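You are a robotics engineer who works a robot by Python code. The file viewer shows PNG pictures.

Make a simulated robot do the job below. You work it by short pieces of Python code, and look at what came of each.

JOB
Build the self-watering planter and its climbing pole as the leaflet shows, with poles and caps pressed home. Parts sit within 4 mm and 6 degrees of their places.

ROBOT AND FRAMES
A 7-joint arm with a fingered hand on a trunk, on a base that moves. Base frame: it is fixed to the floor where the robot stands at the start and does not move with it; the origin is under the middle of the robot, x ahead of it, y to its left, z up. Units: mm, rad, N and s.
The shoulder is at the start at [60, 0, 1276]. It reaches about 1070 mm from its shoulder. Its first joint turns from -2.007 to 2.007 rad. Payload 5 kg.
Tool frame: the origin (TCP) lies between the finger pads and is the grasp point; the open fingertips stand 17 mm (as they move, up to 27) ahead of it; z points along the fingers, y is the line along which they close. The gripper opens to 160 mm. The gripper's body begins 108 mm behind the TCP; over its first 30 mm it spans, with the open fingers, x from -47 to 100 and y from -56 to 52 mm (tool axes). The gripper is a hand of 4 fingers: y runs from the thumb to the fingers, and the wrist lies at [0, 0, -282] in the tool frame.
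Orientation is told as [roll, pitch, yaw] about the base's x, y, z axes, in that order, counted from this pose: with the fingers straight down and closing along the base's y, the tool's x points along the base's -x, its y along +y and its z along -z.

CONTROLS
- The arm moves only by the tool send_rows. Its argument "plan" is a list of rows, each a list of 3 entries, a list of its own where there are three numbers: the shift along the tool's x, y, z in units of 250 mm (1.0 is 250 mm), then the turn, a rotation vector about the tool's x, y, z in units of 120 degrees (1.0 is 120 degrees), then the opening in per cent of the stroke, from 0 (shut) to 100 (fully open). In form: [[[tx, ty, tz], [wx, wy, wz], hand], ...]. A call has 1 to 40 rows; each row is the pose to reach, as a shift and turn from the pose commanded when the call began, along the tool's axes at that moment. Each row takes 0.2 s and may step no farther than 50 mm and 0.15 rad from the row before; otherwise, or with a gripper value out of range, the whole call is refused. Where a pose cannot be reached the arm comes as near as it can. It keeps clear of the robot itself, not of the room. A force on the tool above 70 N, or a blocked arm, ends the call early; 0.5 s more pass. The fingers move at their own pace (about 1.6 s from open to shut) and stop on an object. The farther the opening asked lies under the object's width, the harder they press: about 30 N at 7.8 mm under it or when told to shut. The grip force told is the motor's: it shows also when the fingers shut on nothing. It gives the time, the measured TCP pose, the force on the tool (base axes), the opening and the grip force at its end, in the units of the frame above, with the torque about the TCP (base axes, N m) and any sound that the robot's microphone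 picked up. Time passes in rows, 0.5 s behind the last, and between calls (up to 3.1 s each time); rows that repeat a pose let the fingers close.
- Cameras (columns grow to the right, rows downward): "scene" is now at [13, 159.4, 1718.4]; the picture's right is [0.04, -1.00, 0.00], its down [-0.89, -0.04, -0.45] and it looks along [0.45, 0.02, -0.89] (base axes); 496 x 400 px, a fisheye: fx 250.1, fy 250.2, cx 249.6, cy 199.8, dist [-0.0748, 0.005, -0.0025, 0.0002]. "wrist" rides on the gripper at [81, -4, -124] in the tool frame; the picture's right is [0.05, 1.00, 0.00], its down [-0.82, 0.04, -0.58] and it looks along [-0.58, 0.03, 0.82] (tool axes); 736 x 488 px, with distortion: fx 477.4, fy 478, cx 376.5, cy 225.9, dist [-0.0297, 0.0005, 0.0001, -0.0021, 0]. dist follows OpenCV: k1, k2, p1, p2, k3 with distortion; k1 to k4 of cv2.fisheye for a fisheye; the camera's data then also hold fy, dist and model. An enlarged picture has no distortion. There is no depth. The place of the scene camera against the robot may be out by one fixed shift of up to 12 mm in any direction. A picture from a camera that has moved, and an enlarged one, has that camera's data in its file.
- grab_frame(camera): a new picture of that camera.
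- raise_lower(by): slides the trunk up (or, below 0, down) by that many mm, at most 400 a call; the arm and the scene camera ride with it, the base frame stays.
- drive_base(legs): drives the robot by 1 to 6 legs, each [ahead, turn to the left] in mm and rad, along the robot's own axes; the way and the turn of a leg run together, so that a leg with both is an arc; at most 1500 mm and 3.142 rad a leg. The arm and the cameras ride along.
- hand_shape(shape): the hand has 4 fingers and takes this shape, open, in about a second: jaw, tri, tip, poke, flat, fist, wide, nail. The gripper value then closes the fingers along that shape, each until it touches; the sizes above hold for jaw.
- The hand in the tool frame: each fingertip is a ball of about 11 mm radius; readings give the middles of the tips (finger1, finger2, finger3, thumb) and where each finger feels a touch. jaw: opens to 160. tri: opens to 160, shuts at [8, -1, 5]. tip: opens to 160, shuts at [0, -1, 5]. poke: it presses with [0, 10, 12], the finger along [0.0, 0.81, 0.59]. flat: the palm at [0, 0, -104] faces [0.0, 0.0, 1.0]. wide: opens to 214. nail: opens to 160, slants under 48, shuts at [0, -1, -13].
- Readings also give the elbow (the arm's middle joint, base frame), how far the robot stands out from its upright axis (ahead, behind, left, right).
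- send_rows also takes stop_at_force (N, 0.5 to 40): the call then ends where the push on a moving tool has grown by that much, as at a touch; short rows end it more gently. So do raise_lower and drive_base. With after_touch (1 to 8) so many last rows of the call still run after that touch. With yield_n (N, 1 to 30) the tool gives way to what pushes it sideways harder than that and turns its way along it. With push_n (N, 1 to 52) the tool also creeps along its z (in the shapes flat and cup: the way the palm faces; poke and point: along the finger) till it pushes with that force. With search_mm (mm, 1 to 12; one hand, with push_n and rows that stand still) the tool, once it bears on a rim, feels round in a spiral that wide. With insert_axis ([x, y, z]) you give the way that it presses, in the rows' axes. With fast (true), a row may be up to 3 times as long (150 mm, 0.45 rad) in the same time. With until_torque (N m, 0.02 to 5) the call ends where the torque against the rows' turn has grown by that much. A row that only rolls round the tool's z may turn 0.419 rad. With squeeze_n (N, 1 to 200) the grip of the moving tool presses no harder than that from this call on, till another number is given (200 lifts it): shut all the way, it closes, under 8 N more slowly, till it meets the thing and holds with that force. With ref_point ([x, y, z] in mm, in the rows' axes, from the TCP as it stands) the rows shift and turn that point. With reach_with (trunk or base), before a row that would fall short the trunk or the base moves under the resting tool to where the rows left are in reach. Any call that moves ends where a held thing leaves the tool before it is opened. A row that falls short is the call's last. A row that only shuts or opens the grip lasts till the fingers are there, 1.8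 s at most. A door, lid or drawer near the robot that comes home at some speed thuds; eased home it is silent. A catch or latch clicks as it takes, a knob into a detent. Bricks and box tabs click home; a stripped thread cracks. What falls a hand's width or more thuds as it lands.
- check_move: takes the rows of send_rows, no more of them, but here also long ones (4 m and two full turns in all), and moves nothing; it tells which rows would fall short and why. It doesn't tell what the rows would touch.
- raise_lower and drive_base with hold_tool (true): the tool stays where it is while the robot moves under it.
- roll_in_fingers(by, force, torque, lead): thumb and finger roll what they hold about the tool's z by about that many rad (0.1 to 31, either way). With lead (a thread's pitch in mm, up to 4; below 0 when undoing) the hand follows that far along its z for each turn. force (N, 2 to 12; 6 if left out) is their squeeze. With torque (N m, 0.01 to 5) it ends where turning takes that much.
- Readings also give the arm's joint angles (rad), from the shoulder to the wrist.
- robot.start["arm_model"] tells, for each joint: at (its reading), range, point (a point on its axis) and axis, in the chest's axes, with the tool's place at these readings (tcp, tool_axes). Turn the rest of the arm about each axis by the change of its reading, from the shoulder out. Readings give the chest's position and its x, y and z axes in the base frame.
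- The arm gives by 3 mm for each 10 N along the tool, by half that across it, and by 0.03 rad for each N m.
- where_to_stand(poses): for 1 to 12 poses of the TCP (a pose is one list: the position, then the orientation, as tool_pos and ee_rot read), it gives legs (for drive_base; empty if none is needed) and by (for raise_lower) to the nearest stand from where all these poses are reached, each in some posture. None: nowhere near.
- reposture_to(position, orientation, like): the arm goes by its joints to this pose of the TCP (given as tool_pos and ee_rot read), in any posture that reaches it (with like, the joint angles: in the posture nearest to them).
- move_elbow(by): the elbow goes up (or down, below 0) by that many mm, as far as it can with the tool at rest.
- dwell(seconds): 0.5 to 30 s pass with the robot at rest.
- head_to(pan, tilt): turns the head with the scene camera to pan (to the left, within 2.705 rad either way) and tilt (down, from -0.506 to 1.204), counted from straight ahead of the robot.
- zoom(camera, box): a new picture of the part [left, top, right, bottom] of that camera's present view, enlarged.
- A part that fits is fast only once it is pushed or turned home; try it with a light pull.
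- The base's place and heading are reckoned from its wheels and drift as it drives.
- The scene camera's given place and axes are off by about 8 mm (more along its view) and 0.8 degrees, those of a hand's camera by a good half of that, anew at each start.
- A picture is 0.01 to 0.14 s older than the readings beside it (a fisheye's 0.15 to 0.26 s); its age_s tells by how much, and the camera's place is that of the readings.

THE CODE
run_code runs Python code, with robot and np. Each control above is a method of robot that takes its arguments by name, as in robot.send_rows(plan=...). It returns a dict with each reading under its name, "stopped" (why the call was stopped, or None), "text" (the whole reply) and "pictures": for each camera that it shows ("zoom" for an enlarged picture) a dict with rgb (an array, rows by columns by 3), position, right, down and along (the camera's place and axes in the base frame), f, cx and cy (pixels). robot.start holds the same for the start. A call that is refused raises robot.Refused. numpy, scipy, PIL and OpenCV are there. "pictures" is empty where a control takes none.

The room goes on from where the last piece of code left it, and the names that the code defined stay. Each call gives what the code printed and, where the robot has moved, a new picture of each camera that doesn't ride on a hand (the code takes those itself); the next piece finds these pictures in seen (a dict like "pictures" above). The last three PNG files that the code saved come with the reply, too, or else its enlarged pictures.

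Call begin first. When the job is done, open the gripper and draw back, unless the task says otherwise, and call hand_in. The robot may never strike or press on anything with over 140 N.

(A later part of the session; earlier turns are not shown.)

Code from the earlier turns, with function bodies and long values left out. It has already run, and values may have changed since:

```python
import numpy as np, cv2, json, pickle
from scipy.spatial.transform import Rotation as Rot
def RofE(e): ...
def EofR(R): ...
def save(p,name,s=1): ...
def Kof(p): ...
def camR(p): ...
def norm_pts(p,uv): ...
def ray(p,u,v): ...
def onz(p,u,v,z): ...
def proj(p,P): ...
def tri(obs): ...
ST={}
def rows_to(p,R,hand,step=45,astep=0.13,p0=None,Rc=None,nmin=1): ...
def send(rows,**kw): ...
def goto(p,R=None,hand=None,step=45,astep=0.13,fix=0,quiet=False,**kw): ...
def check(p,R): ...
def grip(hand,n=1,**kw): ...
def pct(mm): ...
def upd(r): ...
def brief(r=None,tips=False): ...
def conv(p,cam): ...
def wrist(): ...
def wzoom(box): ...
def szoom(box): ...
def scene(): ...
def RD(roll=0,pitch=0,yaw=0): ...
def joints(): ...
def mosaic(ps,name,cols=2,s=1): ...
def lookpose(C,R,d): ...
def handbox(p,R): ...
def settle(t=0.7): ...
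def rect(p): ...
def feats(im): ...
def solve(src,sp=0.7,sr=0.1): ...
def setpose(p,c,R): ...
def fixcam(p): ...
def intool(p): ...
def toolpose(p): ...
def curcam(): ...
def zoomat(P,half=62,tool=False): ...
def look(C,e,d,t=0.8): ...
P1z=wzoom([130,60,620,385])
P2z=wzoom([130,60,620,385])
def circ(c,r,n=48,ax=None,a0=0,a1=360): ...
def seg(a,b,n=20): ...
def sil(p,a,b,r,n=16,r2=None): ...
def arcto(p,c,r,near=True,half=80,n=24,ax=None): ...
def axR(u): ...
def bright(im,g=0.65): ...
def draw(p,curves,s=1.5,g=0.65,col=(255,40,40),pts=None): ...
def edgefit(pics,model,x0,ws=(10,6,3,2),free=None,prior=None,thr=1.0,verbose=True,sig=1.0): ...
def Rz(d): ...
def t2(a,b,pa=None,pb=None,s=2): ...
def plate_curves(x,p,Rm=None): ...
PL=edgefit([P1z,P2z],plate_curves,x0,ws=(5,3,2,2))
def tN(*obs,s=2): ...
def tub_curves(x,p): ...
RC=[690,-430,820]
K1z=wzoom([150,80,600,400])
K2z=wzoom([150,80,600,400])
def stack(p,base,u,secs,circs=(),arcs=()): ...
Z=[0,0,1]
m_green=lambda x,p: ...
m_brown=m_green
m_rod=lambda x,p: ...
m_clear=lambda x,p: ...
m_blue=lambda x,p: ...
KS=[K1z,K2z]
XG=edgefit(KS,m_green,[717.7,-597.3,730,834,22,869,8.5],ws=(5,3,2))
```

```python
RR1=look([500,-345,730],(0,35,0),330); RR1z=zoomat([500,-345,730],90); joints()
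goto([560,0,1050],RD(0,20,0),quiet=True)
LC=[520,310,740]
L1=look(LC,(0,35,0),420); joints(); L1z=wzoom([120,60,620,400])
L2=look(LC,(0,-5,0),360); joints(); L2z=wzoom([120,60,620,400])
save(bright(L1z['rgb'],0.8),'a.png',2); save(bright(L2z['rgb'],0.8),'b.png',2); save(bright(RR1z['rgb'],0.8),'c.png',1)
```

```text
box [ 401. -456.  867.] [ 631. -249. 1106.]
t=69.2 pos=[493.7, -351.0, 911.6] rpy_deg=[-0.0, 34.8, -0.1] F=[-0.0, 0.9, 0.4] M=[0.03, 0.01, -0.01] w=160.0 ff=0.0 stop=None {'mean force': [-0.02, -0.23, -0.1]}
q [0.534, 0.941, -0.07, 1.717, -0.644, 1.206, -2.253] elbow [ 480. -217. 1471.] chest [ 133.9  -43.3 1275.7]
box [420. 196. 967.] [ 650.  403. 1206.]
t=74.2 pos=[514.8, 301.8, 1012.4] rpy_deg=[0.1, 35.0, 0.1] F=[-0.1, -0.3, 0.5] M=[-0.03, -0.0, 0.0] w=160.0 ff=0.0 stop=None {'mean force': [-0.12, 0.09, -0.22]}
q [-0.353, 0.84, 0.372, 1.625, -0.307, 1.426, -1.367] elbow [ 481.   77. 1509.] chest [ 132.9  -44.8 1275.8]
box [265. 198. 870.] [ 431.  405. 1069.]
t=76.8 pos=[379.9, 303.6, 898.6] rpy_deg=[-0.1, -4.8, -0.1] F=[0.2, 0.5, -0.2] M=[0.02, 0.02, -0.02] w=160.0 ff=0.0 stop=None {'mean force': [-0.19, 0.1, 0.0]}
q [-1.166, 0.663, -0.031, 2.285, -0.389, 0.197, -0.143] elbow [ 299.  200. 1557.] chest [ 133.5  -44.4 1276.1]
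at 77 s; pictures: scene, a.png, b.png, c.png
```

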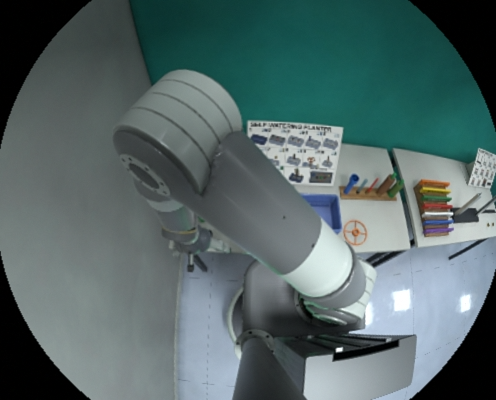

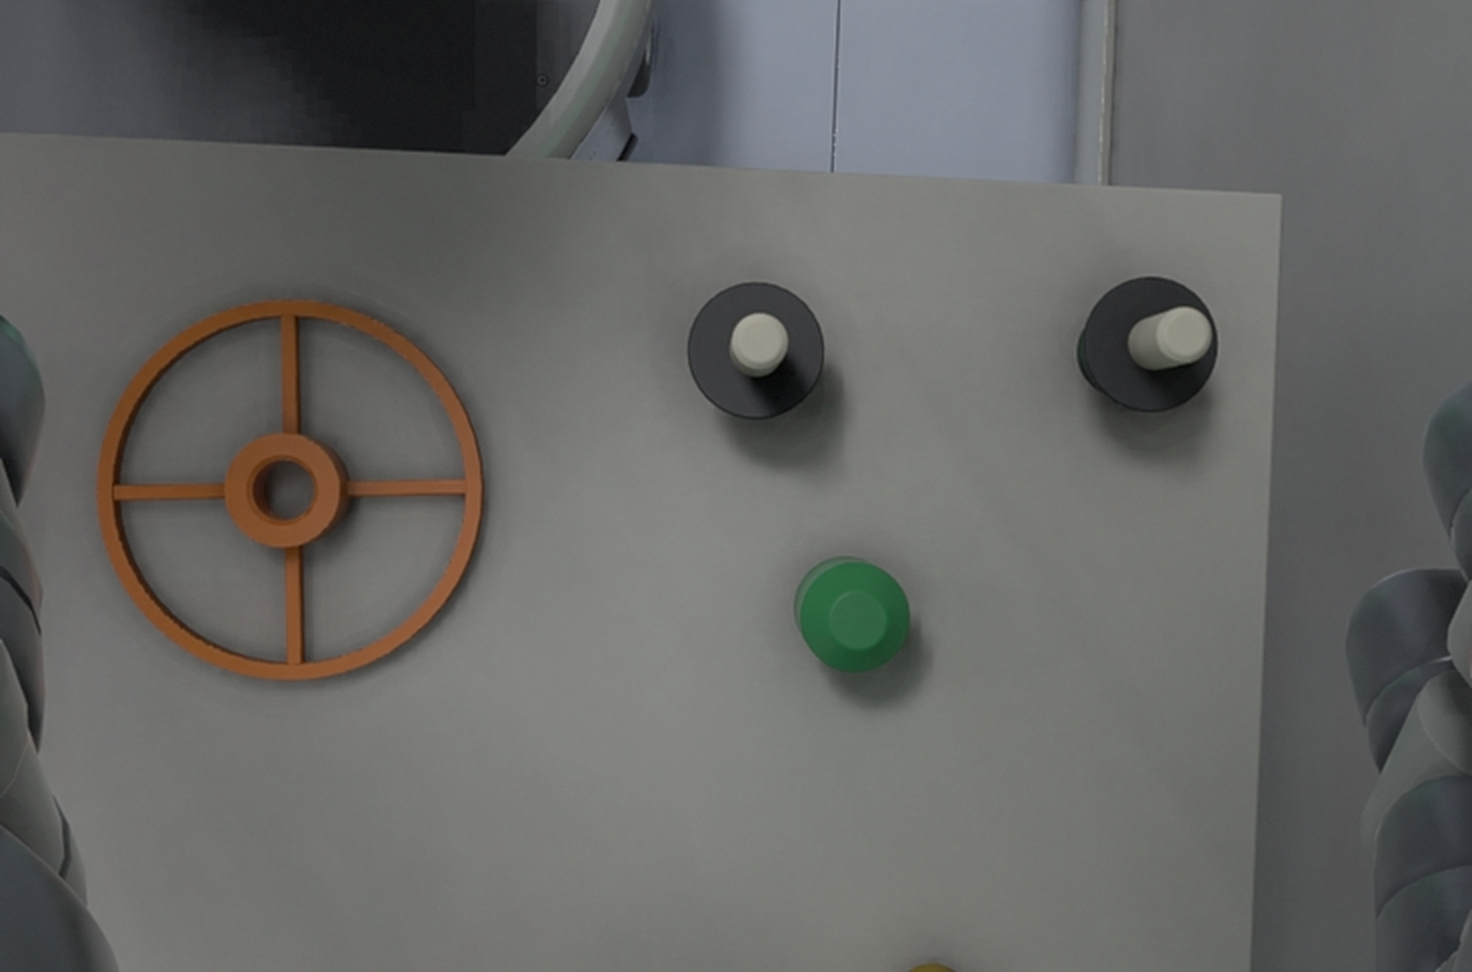

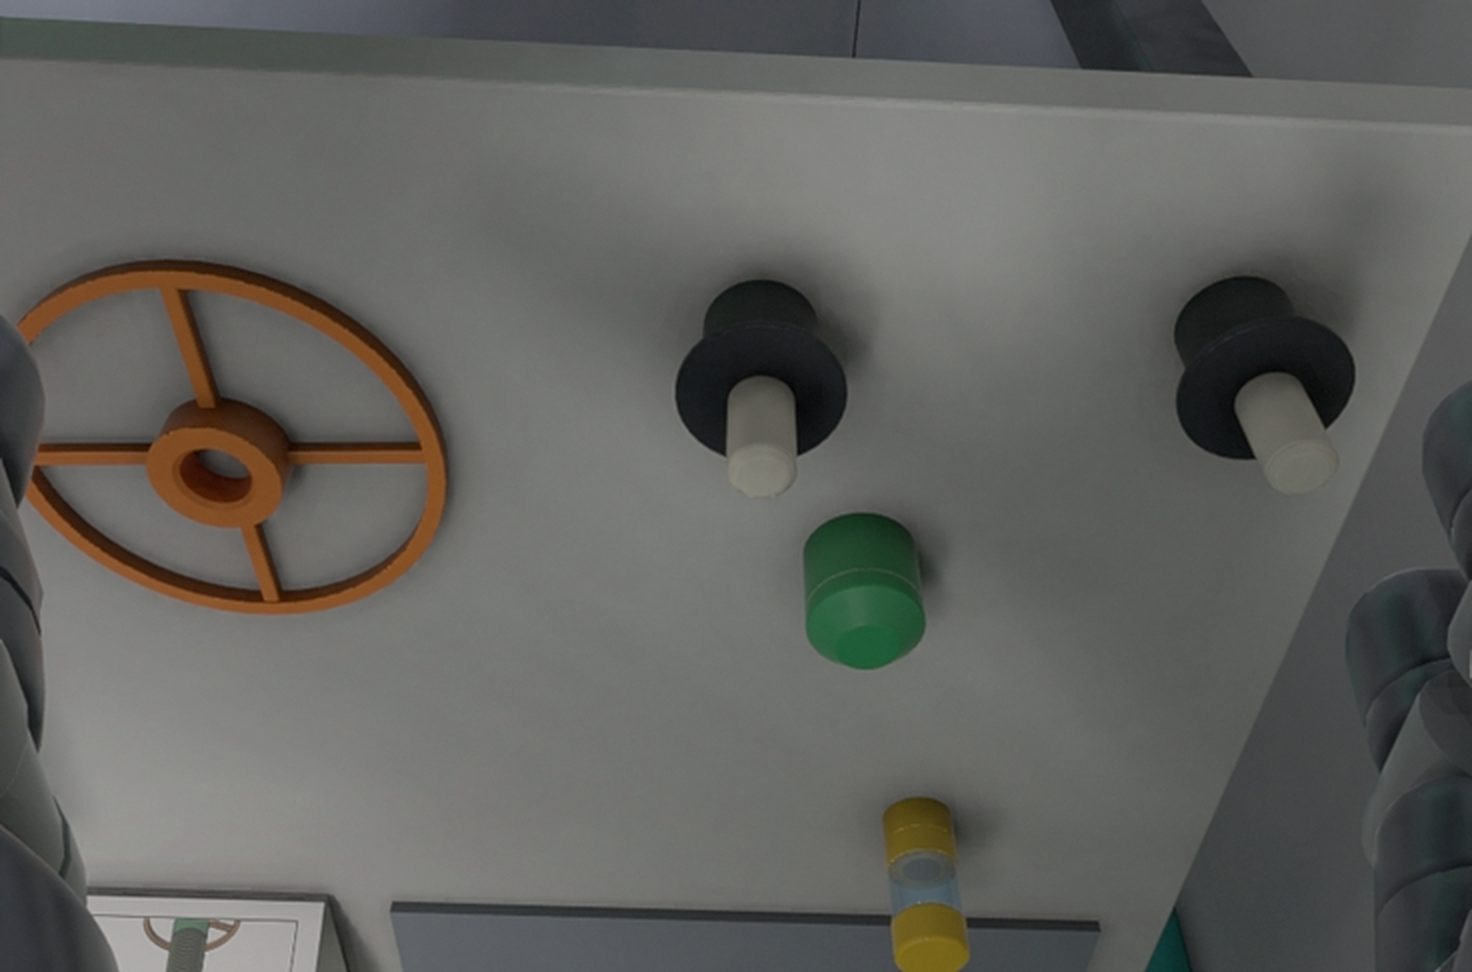

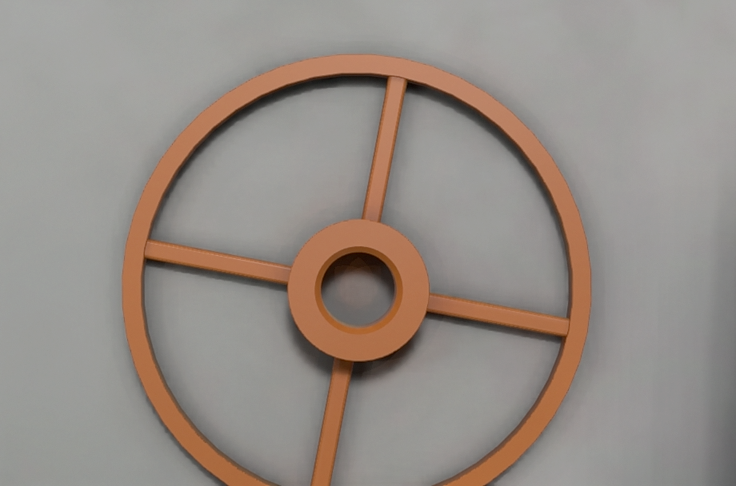

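```python
def stack(p,base,u,secs,circs=(),arcs=()):
    base=np.array(base,float);u=np.array(u,float);u=u/np.linalg.norm(u);A=axR(u);cs=[]
    for z0,z1,r in secs: cs+=sil(p,base+u*z0,base+u*z1,r,14)
    for z,r in circs: cs.append(circ(base+u*z,r,36,A))
    for z,r,near in arcs: cs.append(arcto(p,base+u*z,r,near,75,18,A))
    return cs
XG=edgefit(KS,m_green,[717.7,-597.3,730,834,22,869,8.5],ws=(5,3,2))
XB=edgefit(KS,m_brown,[718,-517.2,760,881,22,916.5,8.5],ws=(5,3,2))
XR=edgefit(KS,m_rod,[717.7,-442.4,754.5,865.6,5,11,6.5,730],ws=(4,3,2))
XC=edgefit(KS,m_clear,[718,-387.4,730,847,8.5],ws=(4,3,2))
XU=edgefit(KS,m_blue,[718,-321.8,730,859.7,13.5,20,18],ws=(4,3,2))
mosaic([draw(p,m_green(XG,p)+m_brown(XB,p)+m_rod(XR,p)+m_clear(XC,p)+m_blue(XU,p),1.5,col=(255,255,0)) for p in KS],'a.png',1)
for k,a,b in [('wick1 top',(1184,335),(1302,466)),('wick1 fl',(1151,344),(1265,387)),('wick2 top',(759,343),(762,470)),('wick2 fl',(756,350),(762,390)),('gcap',(858,620),(865,646)),('hub',(284,490),(217,476))]:
    print(k,t2(a,b,L1z,L2z))
print('ycap',t2((1143,162),(932,950),P2z,L2z))
```

```text
fit [718.89, -598.03, 729.66, 834.78, 22.17, 870.12, 8.85] med 0.49 n ['135/136', '135/136']
fit [718.69, -517.54, 759.48, 883.05, 22.16, 918.49, 8.72] med 0.44 n ['134/136', '135/136']
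fit [718.48, -442.44, 753.96, 866.18, 5.03, 12.25, 7.0, 729.51] med 0.39 n ['133/136', '136/136']
fit [718.51, -387.27, 729.84, 848.22, 8.87] med 0.4 n ['68/68', '68/68']
fit [718.25, -322.11, 730.08, 860.95, 13.77, 20.81, 17.87] med 0.3 n ['135/135', '134/135']
wick1 top (array([473.08, 432.93, 779.42]), [0.01, 0.01])
wick1 fl (array([472.9 , 433.24, 749.49]), [0.11, 0.11])
wick2 top (array([480.92, 311.03, 779.25]), [0.16, 0.16])
wick2 fl (array([480.28, 311.16, 749.51]), [0.03, 0.03])
gcap (array([560.95, 344.67, 757.54]), [0.36, 0.36])
hub (array([529.55, 164.77, 732.77]), [0.1, 0.1])
ycap (array([689.42, 379.48, 773.11]), [0.45, 0.45])
at 77 s; pictures: a.png
```

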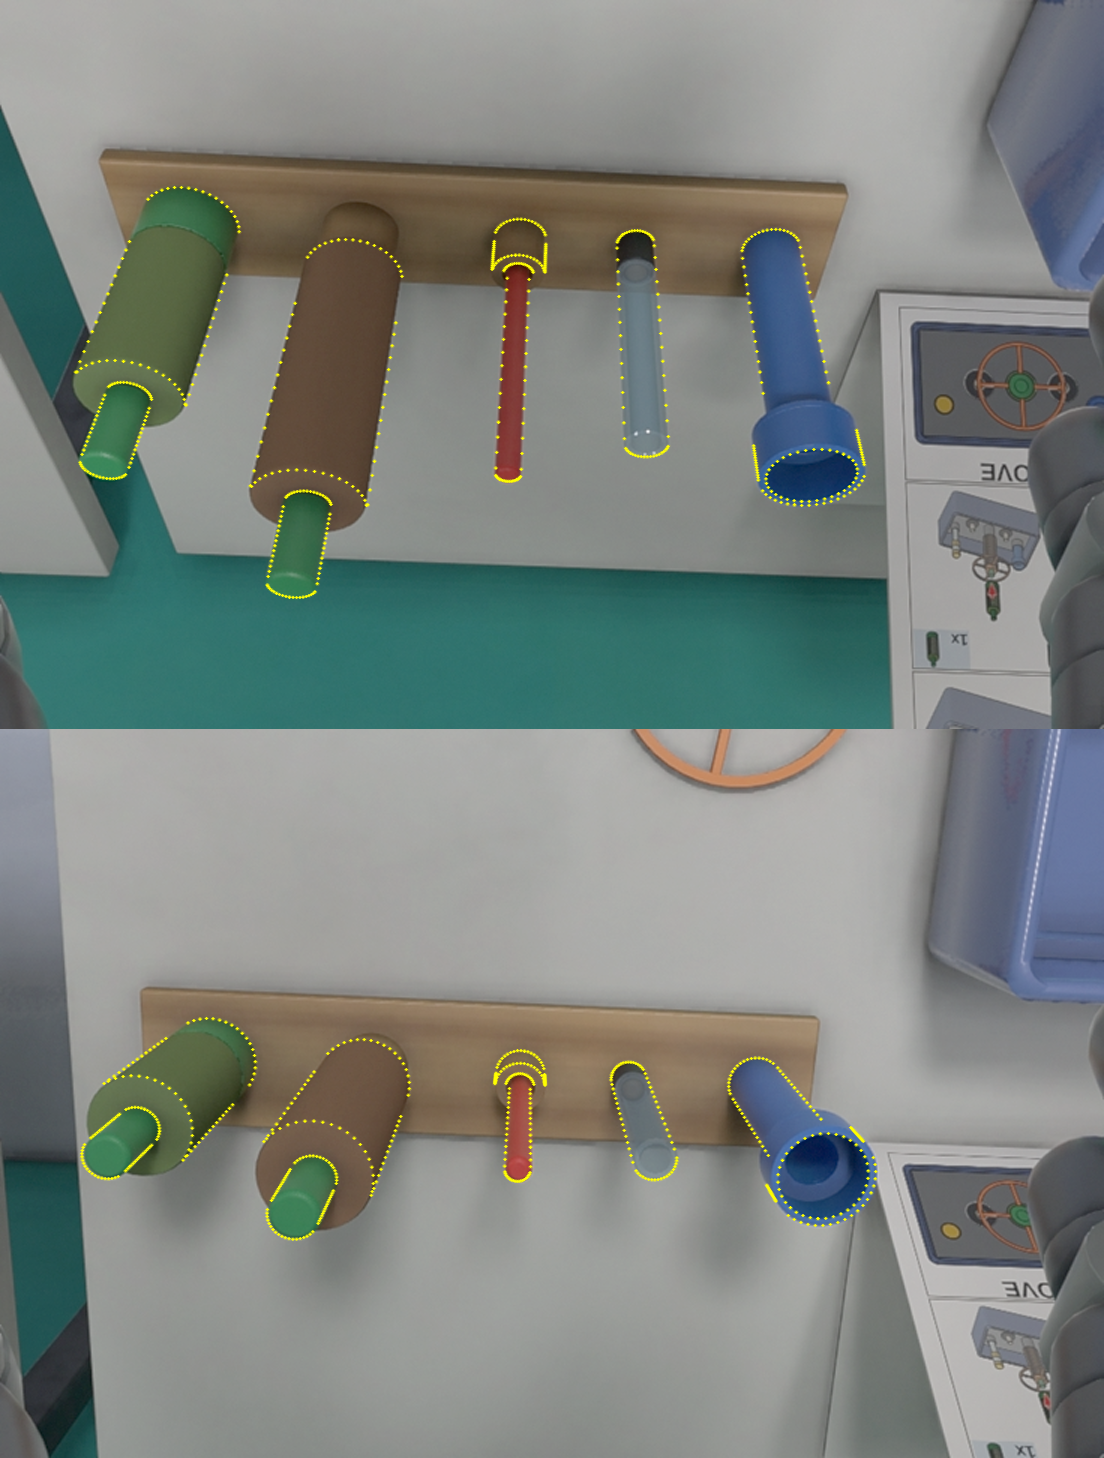

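```python
goto([600,250,980],RD(),quiet=True)
ims=[]
for sh in ('tri','tip'):
    r=upd(robot.hand_shape(shape=sh)); ST['hand']=100; print(sh,r['width'],r['fingertips'])
    for o in (70,40,28,21,11,5):
        r=send([[[0,0,0],[0,0,0],pct(o)]]); print(' ',o,r['width'],r['fingertips'])
        if o in(70,40,11): ims.append(bright(wrist()['rgb']))
mosaic(ims,'a.png',3,0.67)
```

```text
tri 160.0 [[30.0, 89.2, 6.4], [0.3, 89.8, 6.3], [-29.7, 122.4, -12.7], [0.1, -93.3, 4.8]]
  70 67.1 [[29.5, 42.9, 6.4], [0.4, 43.3, 5.8], [-29.7, 124.4, -15.4], [0.1, -47.3, 3.4]]
  40 40.2 [[30.9, 29.5, 5.3], [0.3, 29.7, 6.1], [-30.3, 121.4, -12.5], [-0.4, -31.8, 4.1]]
  28 27.5 [[30.3, 23.0, 6.3], [0.0, 22.7, 5.9], [-30.1, 123.3, -13.2], [0.0, -25.0, 3.2]]
  21 21.1 [[29.5, 19.9, 6.6], [-0.6, 20.4, 6.7], [-30.5, 124.0, -14.5], [-0.3, -20.2, 2.9]]
  11 9.7 [[29.8, 14.0, 5.1], [0.2, 14.2, 6.2], [-29.6, 124.6, -14.8], [0.4, -15.1, 2.8]]
  5 5.3 [[29.8, 12.3, 6.4], [0.3, 12.0, 5.3], [-29.6, 124.6, -14.8], [0.3, -13.4, 4.1]]
tip 159.2 [[29.7, 121.8, -11.7], [0.5, 89.1, 7.2], [-30.3, 122.9, -13.2], [0.0, -87.8, 5.6]]
  70 69.8 [[30.5, 124.7, -15.9], [0.5, 45.9, 5.7], [-30.5, 122.0, -12.0], [-0.1, -48.2, 3.1]]
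  40 36.1 [[30.3, 121.4, -12.7], [-0.6, 22.5, 4.0], [-29.9, 120.8, -10.7], [-0.4, -29.7, 3.3]]
  28 26.4 [[29.5, 122.6, -11.9], [0.0, 24.3, 6.0], [-29.2, 124.1, -15.4], [-0.4, -24.4, 3.8]]
  21 21.0 [[30.3, 124.9, -15.0], [-0.2, 20.3, 5.8], [-29.6, 123.8, -13.9], [-0.2, -21.6, 3.8]]
  11 10.9 [[30.5, 123.3, -13.5], [-0.6, 14.2, 6.3], [-29.6, 123.8, -13.9], [0.4, -17.8, 4.7]]
  5 3.3 [[29.4, 124.7, -15.4], [0.1, 11.7, 5.6], [-30.5, 125.0, -15.0], [0.5, -14.6, 4.3]]
at 96 s; pictures: scene, a.png
```

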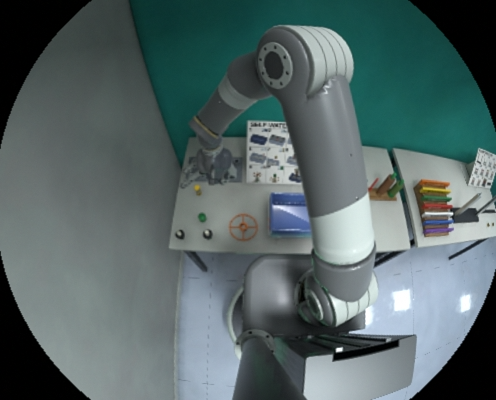

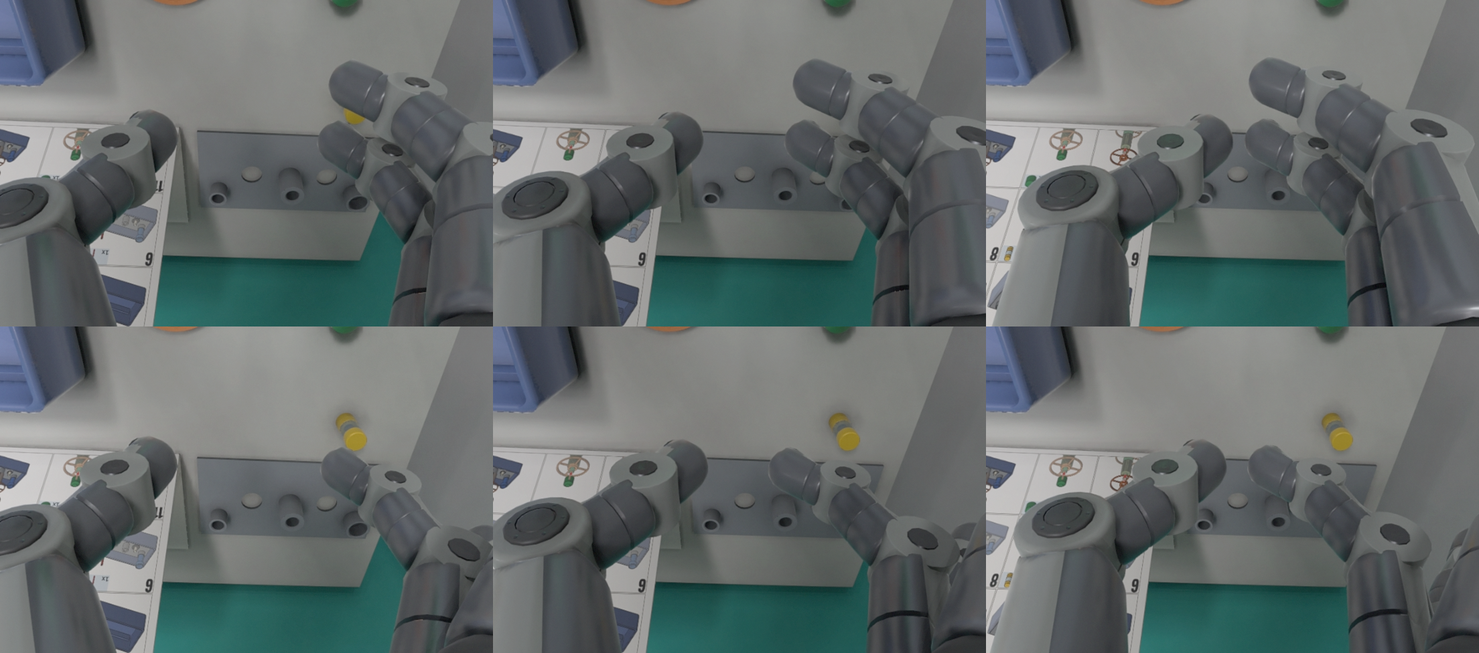

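```python
r=upd(robot.hand_shape(shape='jaw')); ST['hand']=100
sc=scene(); print(sc['position'])
Pq=np.array([560,280,1130.]); v=sc['position']-Pq; v/=np.linalg.norm(v)
zt=np.array([0,0,-1.]); zt=zt-v*(zt@v); zt/=np.linalg.norm(zt); Rq=np.c_[v,np.cross(zt,v),zt]
print(np.degrees(EofR(Rq)),check(Pq,Rq)[:200], Pq-282*zt)
goto(Pq,Rq,hand=pct(30)); settle(); joints()
def profile():
    sc=scene(); u,v=proj(sc,ST['p']+ST['R']@[0,0,-50])[0]
    z=szoom([u-48,v-48,u+48,v+48])
    yy,zz=np.meshgrid(np.arange(-140,140,0.4),np.arange(-170,40,0.4))
    Gp=ST['p']+np.stack([0*yy,yy,zz],-1)@ST['R'].T
    m=proj(z,Gp.reshape(-1,3)).reshape(*yy.shape,2).astype(np.float32)
    im=bright(cv2.remap(z['rgb'],m[...,0],m[...,1],cv2.INTER_CUBIC))
    for y in range(-140,140,20): cv2.line(im,(int((y+140)/0.4),0),(int((y+140)/0.4),525),(255,0,0) if y==0 else (255,255,0),1)
    for z_ in range(-160,40,20): cv2.line(im,(0,int((z_+170)/0.4)),(700,int((z_+170)/0.4)),(255,0,0) if z_==0 else (255,255,0),1)
    return im
a=profile()
r=upd(robot.hand_shape(shape='tip')); grip(pct(20)); b=profile()
r=upd(robot.hand_shape(shape='nail')); grip(pct(20)); c=profile()
r=upd(robot.hand_shape(shape='jaw')); grip(pct(60)); d=profile()
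mosaic([a,b,c,d],'a.png',2)
```

```text
[ 146.8   116.23 1719.1 ]
[ 0.   52.97 21.62] every row is in reach
fingertips at the last pose, as now bent (base frame): [[368.0, 496.0, 1150.0], [384.0, 502.0, 1125.0], [395.0, 516.0, 1100.0], [498.0, 368.0, 1126.0]] [ 769.27  362.95 1299.85]
t=99.1 pos=[560.7, 277.9, 1130.5] rpy_deg=[-0.2, 52.7, 21.5] F=[0.3, 0.0, 0.8] M=[-0.02, -0.0, 0.03] w=37.6 ff=11.2 stop=None {"joints allow a turn about the tool's z of": [5.934, -1.047]}
q [-0.412, 1.009, 0.387, 1.114, -1.007, 2.515, -2.162] elbow [ 507.  107. 1450.] chest [ 133.6  -44.4 1276.1]
t=104.0 pos=[560.7, 278.1, 1130.5] rpy_deg=[-0.2, 52.7, 21.5] F=[0.8, -0.1, 0.3] M=[-0.02, 0.02, -0.01] w=19.0 ff=0.1 stop=None tips=[[30.2, 123.3, -13.3], [-0.7, 19.2, 5.8], [-30.2, 122.1, -11.7], [-0.1, -23.2, 3.8]] {'mean force': [0.11, -0.02, -0.01], "joints allow a turn about the tool's z of": [5.934, -1.047]}
t=108.2 pos=[560.7, 278.1, 1130.5] rpy_deg=[-0.2, 52.7, 21.5] F=[1.0, -0.4, 0.2] M=[-0.02, -0.0, 0.02] w=17.7 ff=0.1 stop=None tips=[[30.1, 124.4, -13.8], [-0.7, 20.1, -11.9], [-29.8, 118.7, -10.0], [0.2, -23.2, -13.8]] {'mean force': [0.02, 0.02, -0.14], "joints allow a turn about the tool's z of": [5.934, -1.047]}
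t=111.6 pos=[560.7, 278.1, 1130.5] rpy_deg=[-0.2, 52.7, 21.5] F=[-0.9, -0.2, -0.7] M=[0.02, 0.02, 0.02] w=58.8 ff=0.1 stop=None tips=[[30.1, 39.3, 6.1], [0.3, 40.2, 5.8], [-30.3, 39.7, 6.5], [0.1, -42.4, 3.9]] {'mean force': [-0.15, 0.13, 0.22], "joints allow a turn about the tool's z of": [5.934, -1.047]}
at 112 s; pictures: scene, a.png
```

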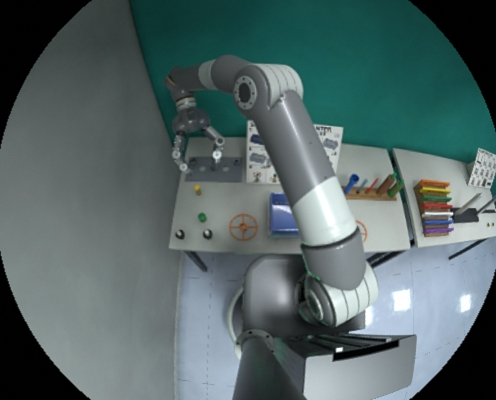

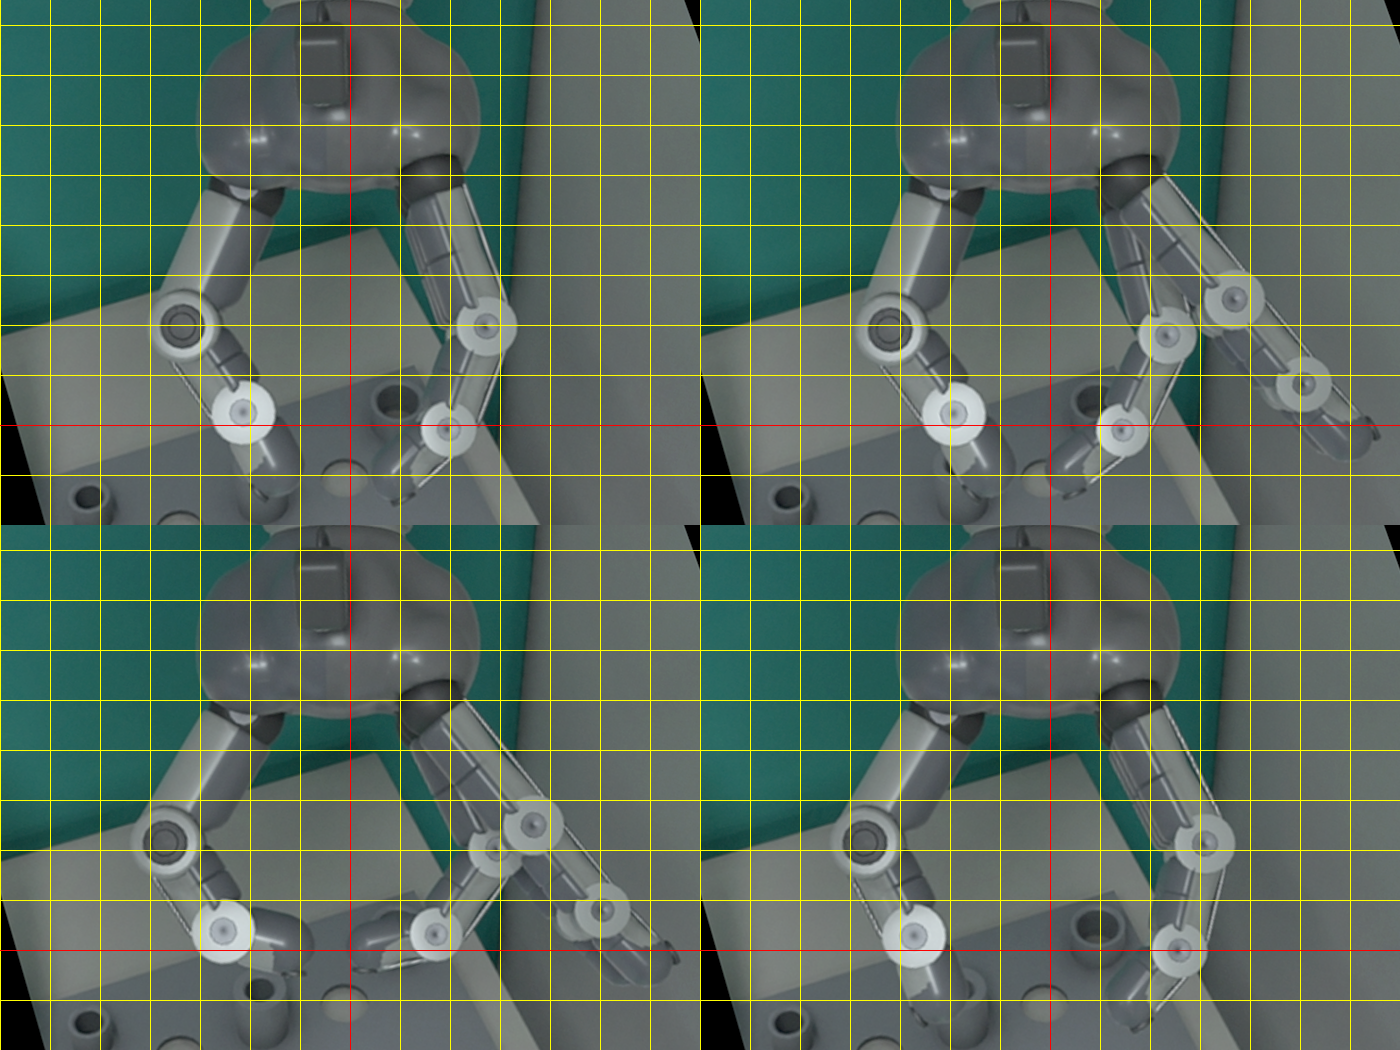

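```python
goto([640,280,1060],RD(),hand=pct(64),quiet=True)
r=upd(robot.raise_lower(by=-130)); brief(); joints()
def fine(p,R=None,n=2,t=0.5,tol=0.0,**kw):
    R=ST['R'] if R is None else R
    r=goto(p,R,quiet=True,**kw)
    for i in range(n):
        if r['stopped']: break
        settle(t)
        if np.linalg.norm(ST['p']-p)<0.8 and Rot.from_matrix(ST['R'].T@R).magnitude()<np.radians(0.25): break
        r=goto(p,R,quiet=True,**kw)
    else: settle(t)
    brief(); return r
GP=np.array([826.9+9,322.9,757])
fine(GP+[0,0,70],RD()); joints()
Pw=wrist()
save(draw(Pw,plate_curves(PL,Pw),2),'a.png')
```

```text
t=115.8 pos=[641.0, 280.2, 928.9] rpy_deg=[0.1, 0.1, 0.2] F=[0.4, -0.3, -0.3] M=[0.01, 0.03, -0.01] w=64.3 ff=0.0 stop=None 
q [-0.387, 0.581, 0.307, 1.772, -0.478, 0.963, -1.031] elbow [ 414.   61. 1450.] chest [ 134.1  -44.7 1147.7]
t=120.4 pos=[835.0, 322.9, 828.5] rpy_deg=[0.2, -0.1, 0.0] F=[-0.2, 0.6, -0.7] M=[-0.01, 0.01, 0.0] w=64.3 ff=0.0 stop=None {'mean force': [-0.05, -0.23, 0.03]}
q [-0.419, 1.189, 0.234, 0.88, -0.599, 1.286, -1.309] elbow [ 532.  119. 1256.] chest [ 134.   -44.6 1147.7]
at 120 s; pictures: scene, a.png
```

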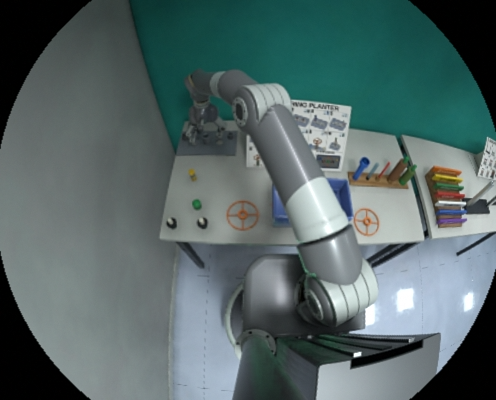

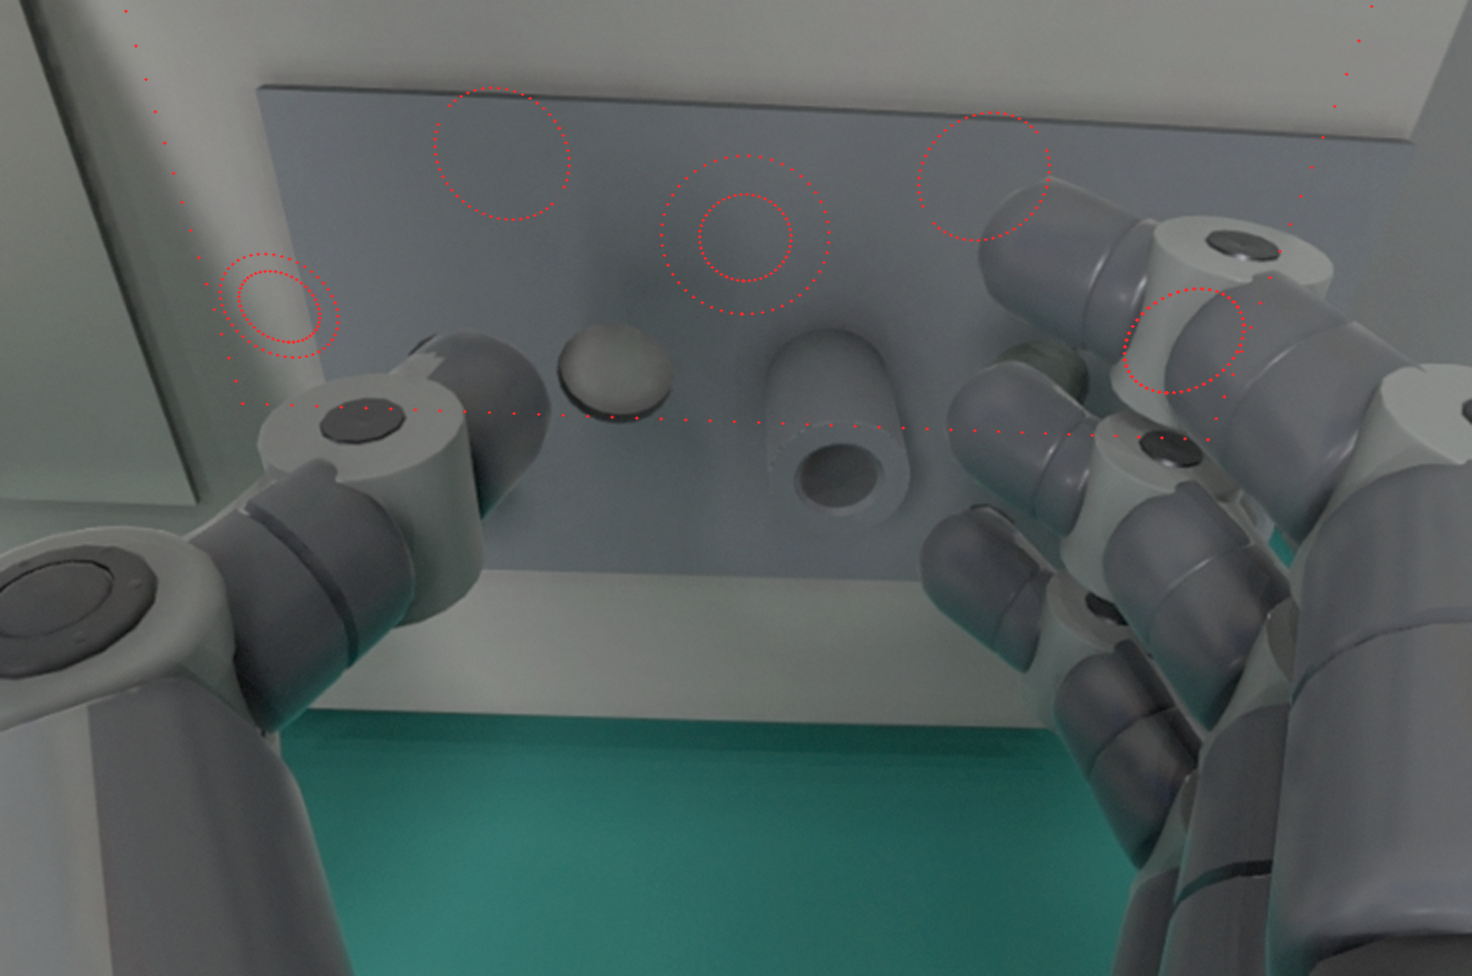

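```python
print(Pw['age_s'],Pw['pos0'],Pw['position'],Pw['tp'])
print('stand corner',t2((147,797),(64,691),P1z,P2z))
sc_=t2((147,797),(64,691),P1z,P2z)[0]
print(proj(Pw,sc_)*2)
print(PL)
settle(1); brief(); joints(); print(ST['r']['text'])
Pw2=wrist(); print(Pw2['position'])
save(draw(Pw2,plate_curves(PL,Pw2),2),'a.png')
```

```text
0.037 [753.27 318.55 952.3 ] [750.62 318.46 952.51] [835.03 322.9  828.5 ]
stand corner (array([940.19, 160.62, 723.75]), [0.09, 0.09])
[[200.33 505.1 ]]
[ 826.92  321.93  725.09    0.28   73.52  138.64   58.26   15.9    44.     17.01    9.29   30.14 -108.55   24.18   13.49    9.25   29.56  108.22
   24.27   14.33   14.33]
t=121.4 pos=[835.0, 322.8, 828.5] rpy_deg=[0.2, -0.1, 0.0] F=[-0.6, 0.2, -0.7] M=[-0.04, -0.04, -0.05] w=64.3 ff=0.0 stop=None {'mean force': [-0.26, 0.28, 0.16]}
q [-0.419, 1.189, 0.234, 0.88, -0.599, 1.286, -1.309] elbow [ 532.  119. 1256.] chest [ 134.   -44.6 1147.7]
time_s: 121.4
tool_pos: [692.2, 567.7, 828.5]
ee_rot: [0.003, -0.001, 0.318]
force: [-0.6, 0.0, -0.7]
mean force: [-0.26, 0.28, 0.16]
moment: [-0.03, -0.05, -0.05]
width: 64.3
finger_force: 0.0
shape: jaw
fingertips: [[29.7, 42.3, 6.4], [-0.1, 41.8, 6.1], [-30.2, 42.9, 6.1], [-0.3, -44.3, 4.0]]
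joint angles: [-0.419, 1.189, 0.234, 0.88, -0.599, 1.286, -1.309]
elbow: [468.5, 279.6, 1255.6]
trunk travel left (down, up): [-755.0, 235.0]
robot x, y, heading: [140.5, 1.8, 0.323]
stands out: [757.0, 302.0, 452.0, 345.0]
chest position: [141.2, -0.5, 1147.7]
chest axes: [[0.9501, 0.312, -0.0001], [-0.312, 0.9501, -0.0002], [0.0, 0.0002, 1.0]]
head pan, tilt: [0.04, 1.105]
[750.59 318.36 952.51]
at 121 s; pictures: scene, a.png
```

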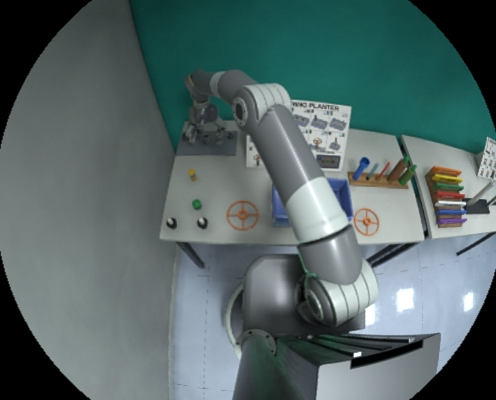

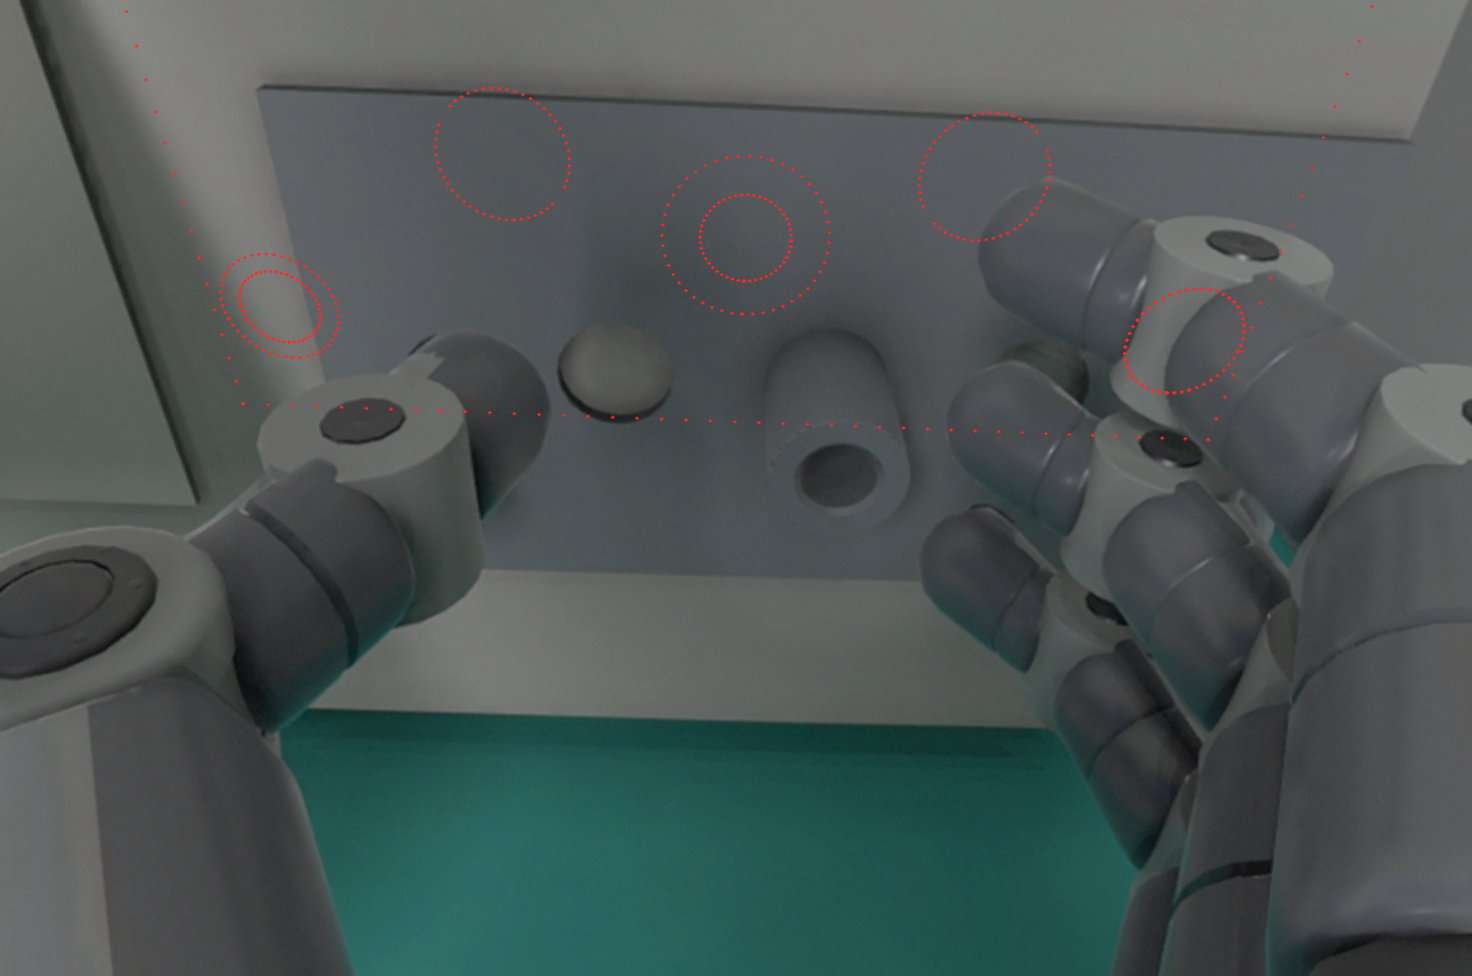

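```python
LOG=[]
_upd0=upd
def upd(r):
    _upd0(r)
    if 'tool_pos' in r: LOG.append((r['time_s'],ST['p'].round(1).tolist(),ST['F'].round(1).tolist(),r['width'],r['stopped']))
    return r
print('FR',onz(Pw2,258/2,93/2,725),'FL',onz(Pw2,1412/2,144/2,725),'C',onz(Pw2,838/2,476/2,769))
goto(ST['p']+[0,0,60]); settle(); brief()
goto([740,330,930]); settle(); brief()
Pw3=wrist(); save(draw(Pw3,plate_curves(PL,Pw3)+[circ([689.4,379.5,773],11)],2),'a.png')
sz=szoom([150,110,270,250]); save(bright(sz['rgb']),'b.png',2)
for l in LOG: print(l)
```

```text
FR [815.1  208.52 725.  ] FL [811.85 483.59 725.  ] C [886.08 347.17 769.  ]
t=122.2 pos=[836.0, 324.8, 888.8] rpy_deg=[0.3, -0.1, -0.0] F=[-0.5, 0.3, -0.5] M=[0.02, -0.02, 0.0] w=64.3 ff=0.0 stop=None {"joints allow a turn about the tool's z of": [4.887, -1.745]}
t=122.9 pos=[836.2, 324.7, 889.1] rpy_deg=[0.2, -0.1, 0.0] F=[0.6, 0.4, 0.1] M=[0.02, 0.05, -0.02] w=64.3 ff=0.0 stop=None {'mean force': [0.39, -0.06, 0.02]}
t=124.0 pos=[739.8, 329.6, 928.5] rpy_deg=[0.3, -0.1, -0.0] F=[-0.6, 0.6, 0.6] M=[-0.01, 0.0, 0.03] w=64.3 ff=0.0 stop=None {"joints allow a turn about the tool's z of": [5.585, -2.094]}
t=124.7 pos=[739.7, 329.8, 928.2] rpy_deg=[0.2, -0.1, 0.0] F=[0.8, -0.6, -1.0] M=[0.02, -0.01, 0.0] w=64.3 ff=0.1 stop=None {'mean force': [-0.26, -0.08, 0.08]}
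(122.2, [836.0, 324.8, 888.8], [-0.5, 0.3, -0.5], 64.3, None)
(122.9, [836.2, 324.7, 889.1], [0.6, 0.4, 0.1], 64.3, None)
(124.0, [739.8, 329.6, 928.5], [-0.6, 0.6, 0.6], 64.3, None)
(124.7, [739.7, 329.8, 928.2], [0.8, -0.6, -1.0], 64.3, None)
at 125 s; pictures: scene, a.png, b.png
```

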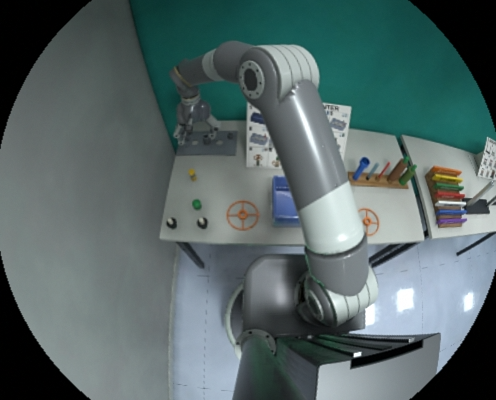

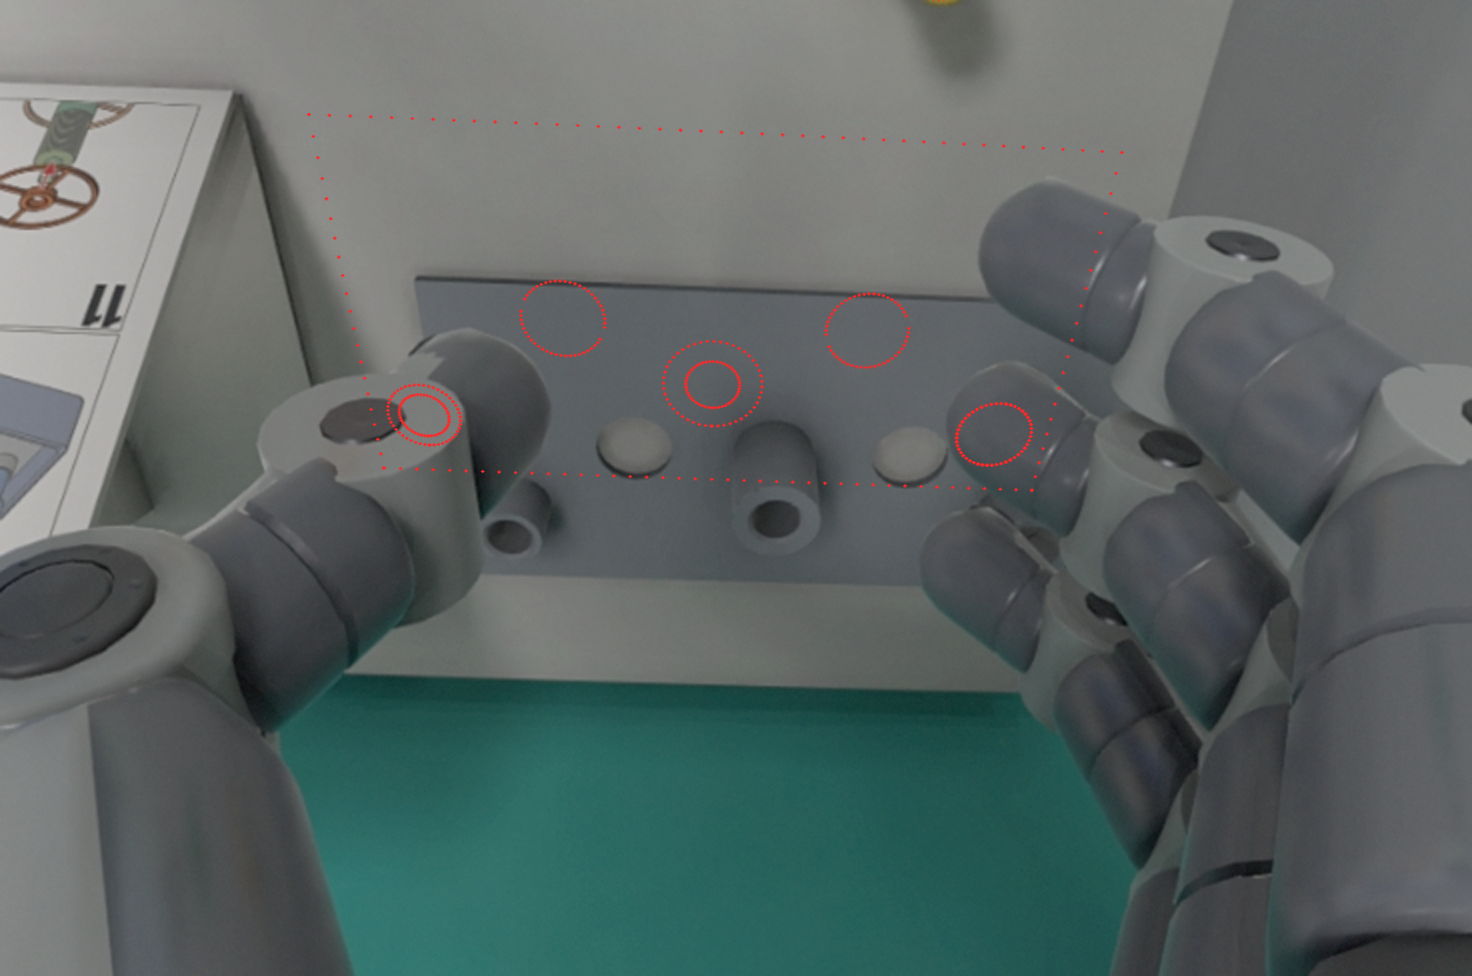

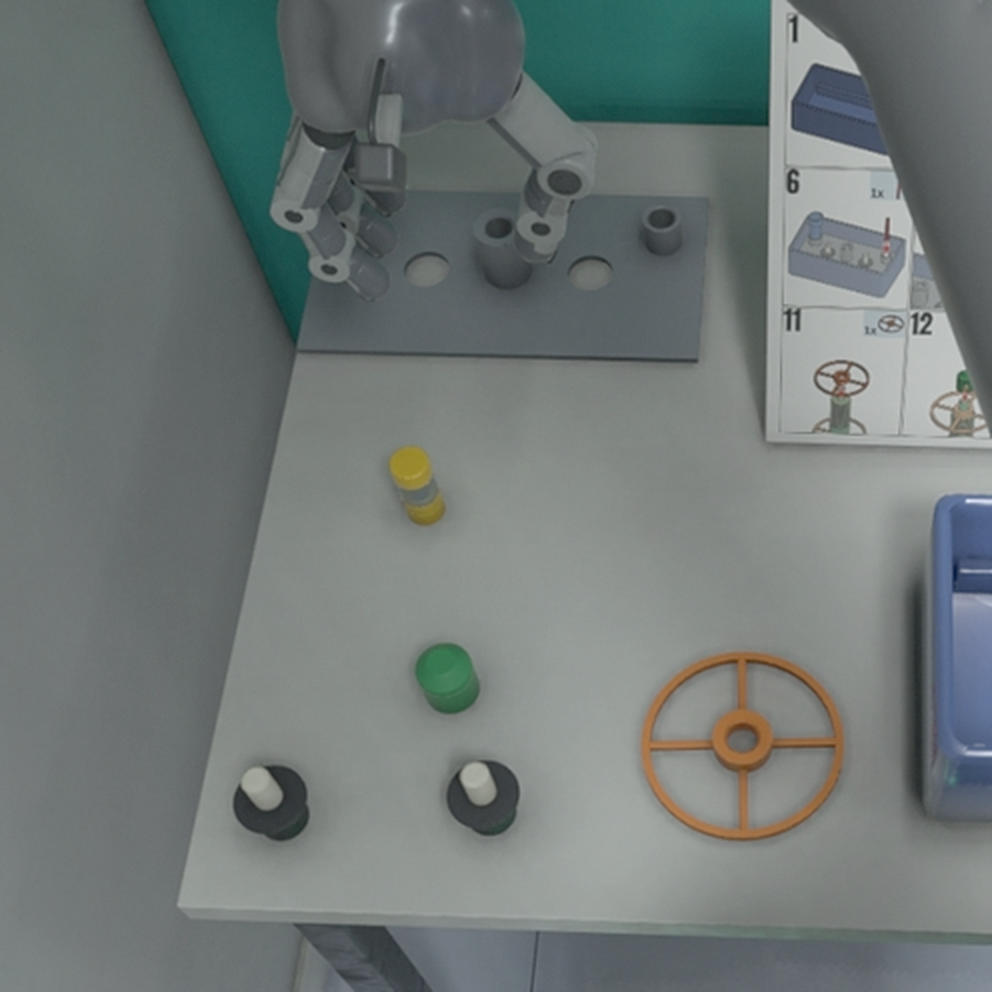

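```python
PL1=PL.copy(); PL1[:2]=[886.1,347.1]; PL1[19]=18.3; PL1[4]=73
PL1=edgefit([Pw2,Pw3],plate_curves,PL1,ws=(5,3,2),free=[0,1,2,3])
RP=RD(0,-12,0)
GP=np.array([PL1[0]+7.5,PL1[1]+1,761])
print(check(GP,RP)[:120])
fine(GP+[0,0,60],RP,n=1,step=30); joints()
Pw=wrist()
PL2=edgefit([Pw],plate_curves,PL1,ws=(5,3,2),free=[0,1,3])
save(draw(Pw,plate_curves(PL1,Pw),2),'a.png')
```

```text
fit [886.29, 347.45, 724.45, 0.43, 73.0, 138.64, 58.26, 15.9, 44.0, 17.01, 9.29, 30.14, -108.55, 24.18, 13.49, 9.25, 29.56, 108.22, 24.27, 18.3, 14.33] med 0.5 n ['390/518', '463/518']
every row is in reach
fingertips at the last pose, as now bent (base frame): [[700.0, 641.0, 750.0], [728.0, 650.0, 756.
t=128.3 pos=[891.7, 351.0, 821.1] rpy_deg=[0.3, -12.0, 0.1] F=[0.4, -0.8, -0.1] M=[0.03, 0.01, -0.01] w=64.3 ff=0.0 stop=None {'mean force': [-0.3, 0.28, 0.33]}
q [-0.483, 1.255, 0.176, 0.771, -0.634, 1.122, -1.187] elbow [ 528.  139. 1232.] chest [ 134.   -44.6 1147.7]
fit [886.2, 348.2, 724.45, 0.26, 73.0, 138.64, 58.26, 15.9, 44.0, 17.01, 9.29, 30.14, -108.55, 24.18, 13.49, 9.25, 29.56, 108.22, 24.27, 18.3, 14.33] med 0.51 n ['377/518']
at 128 s; pictures: scene, a.png
```

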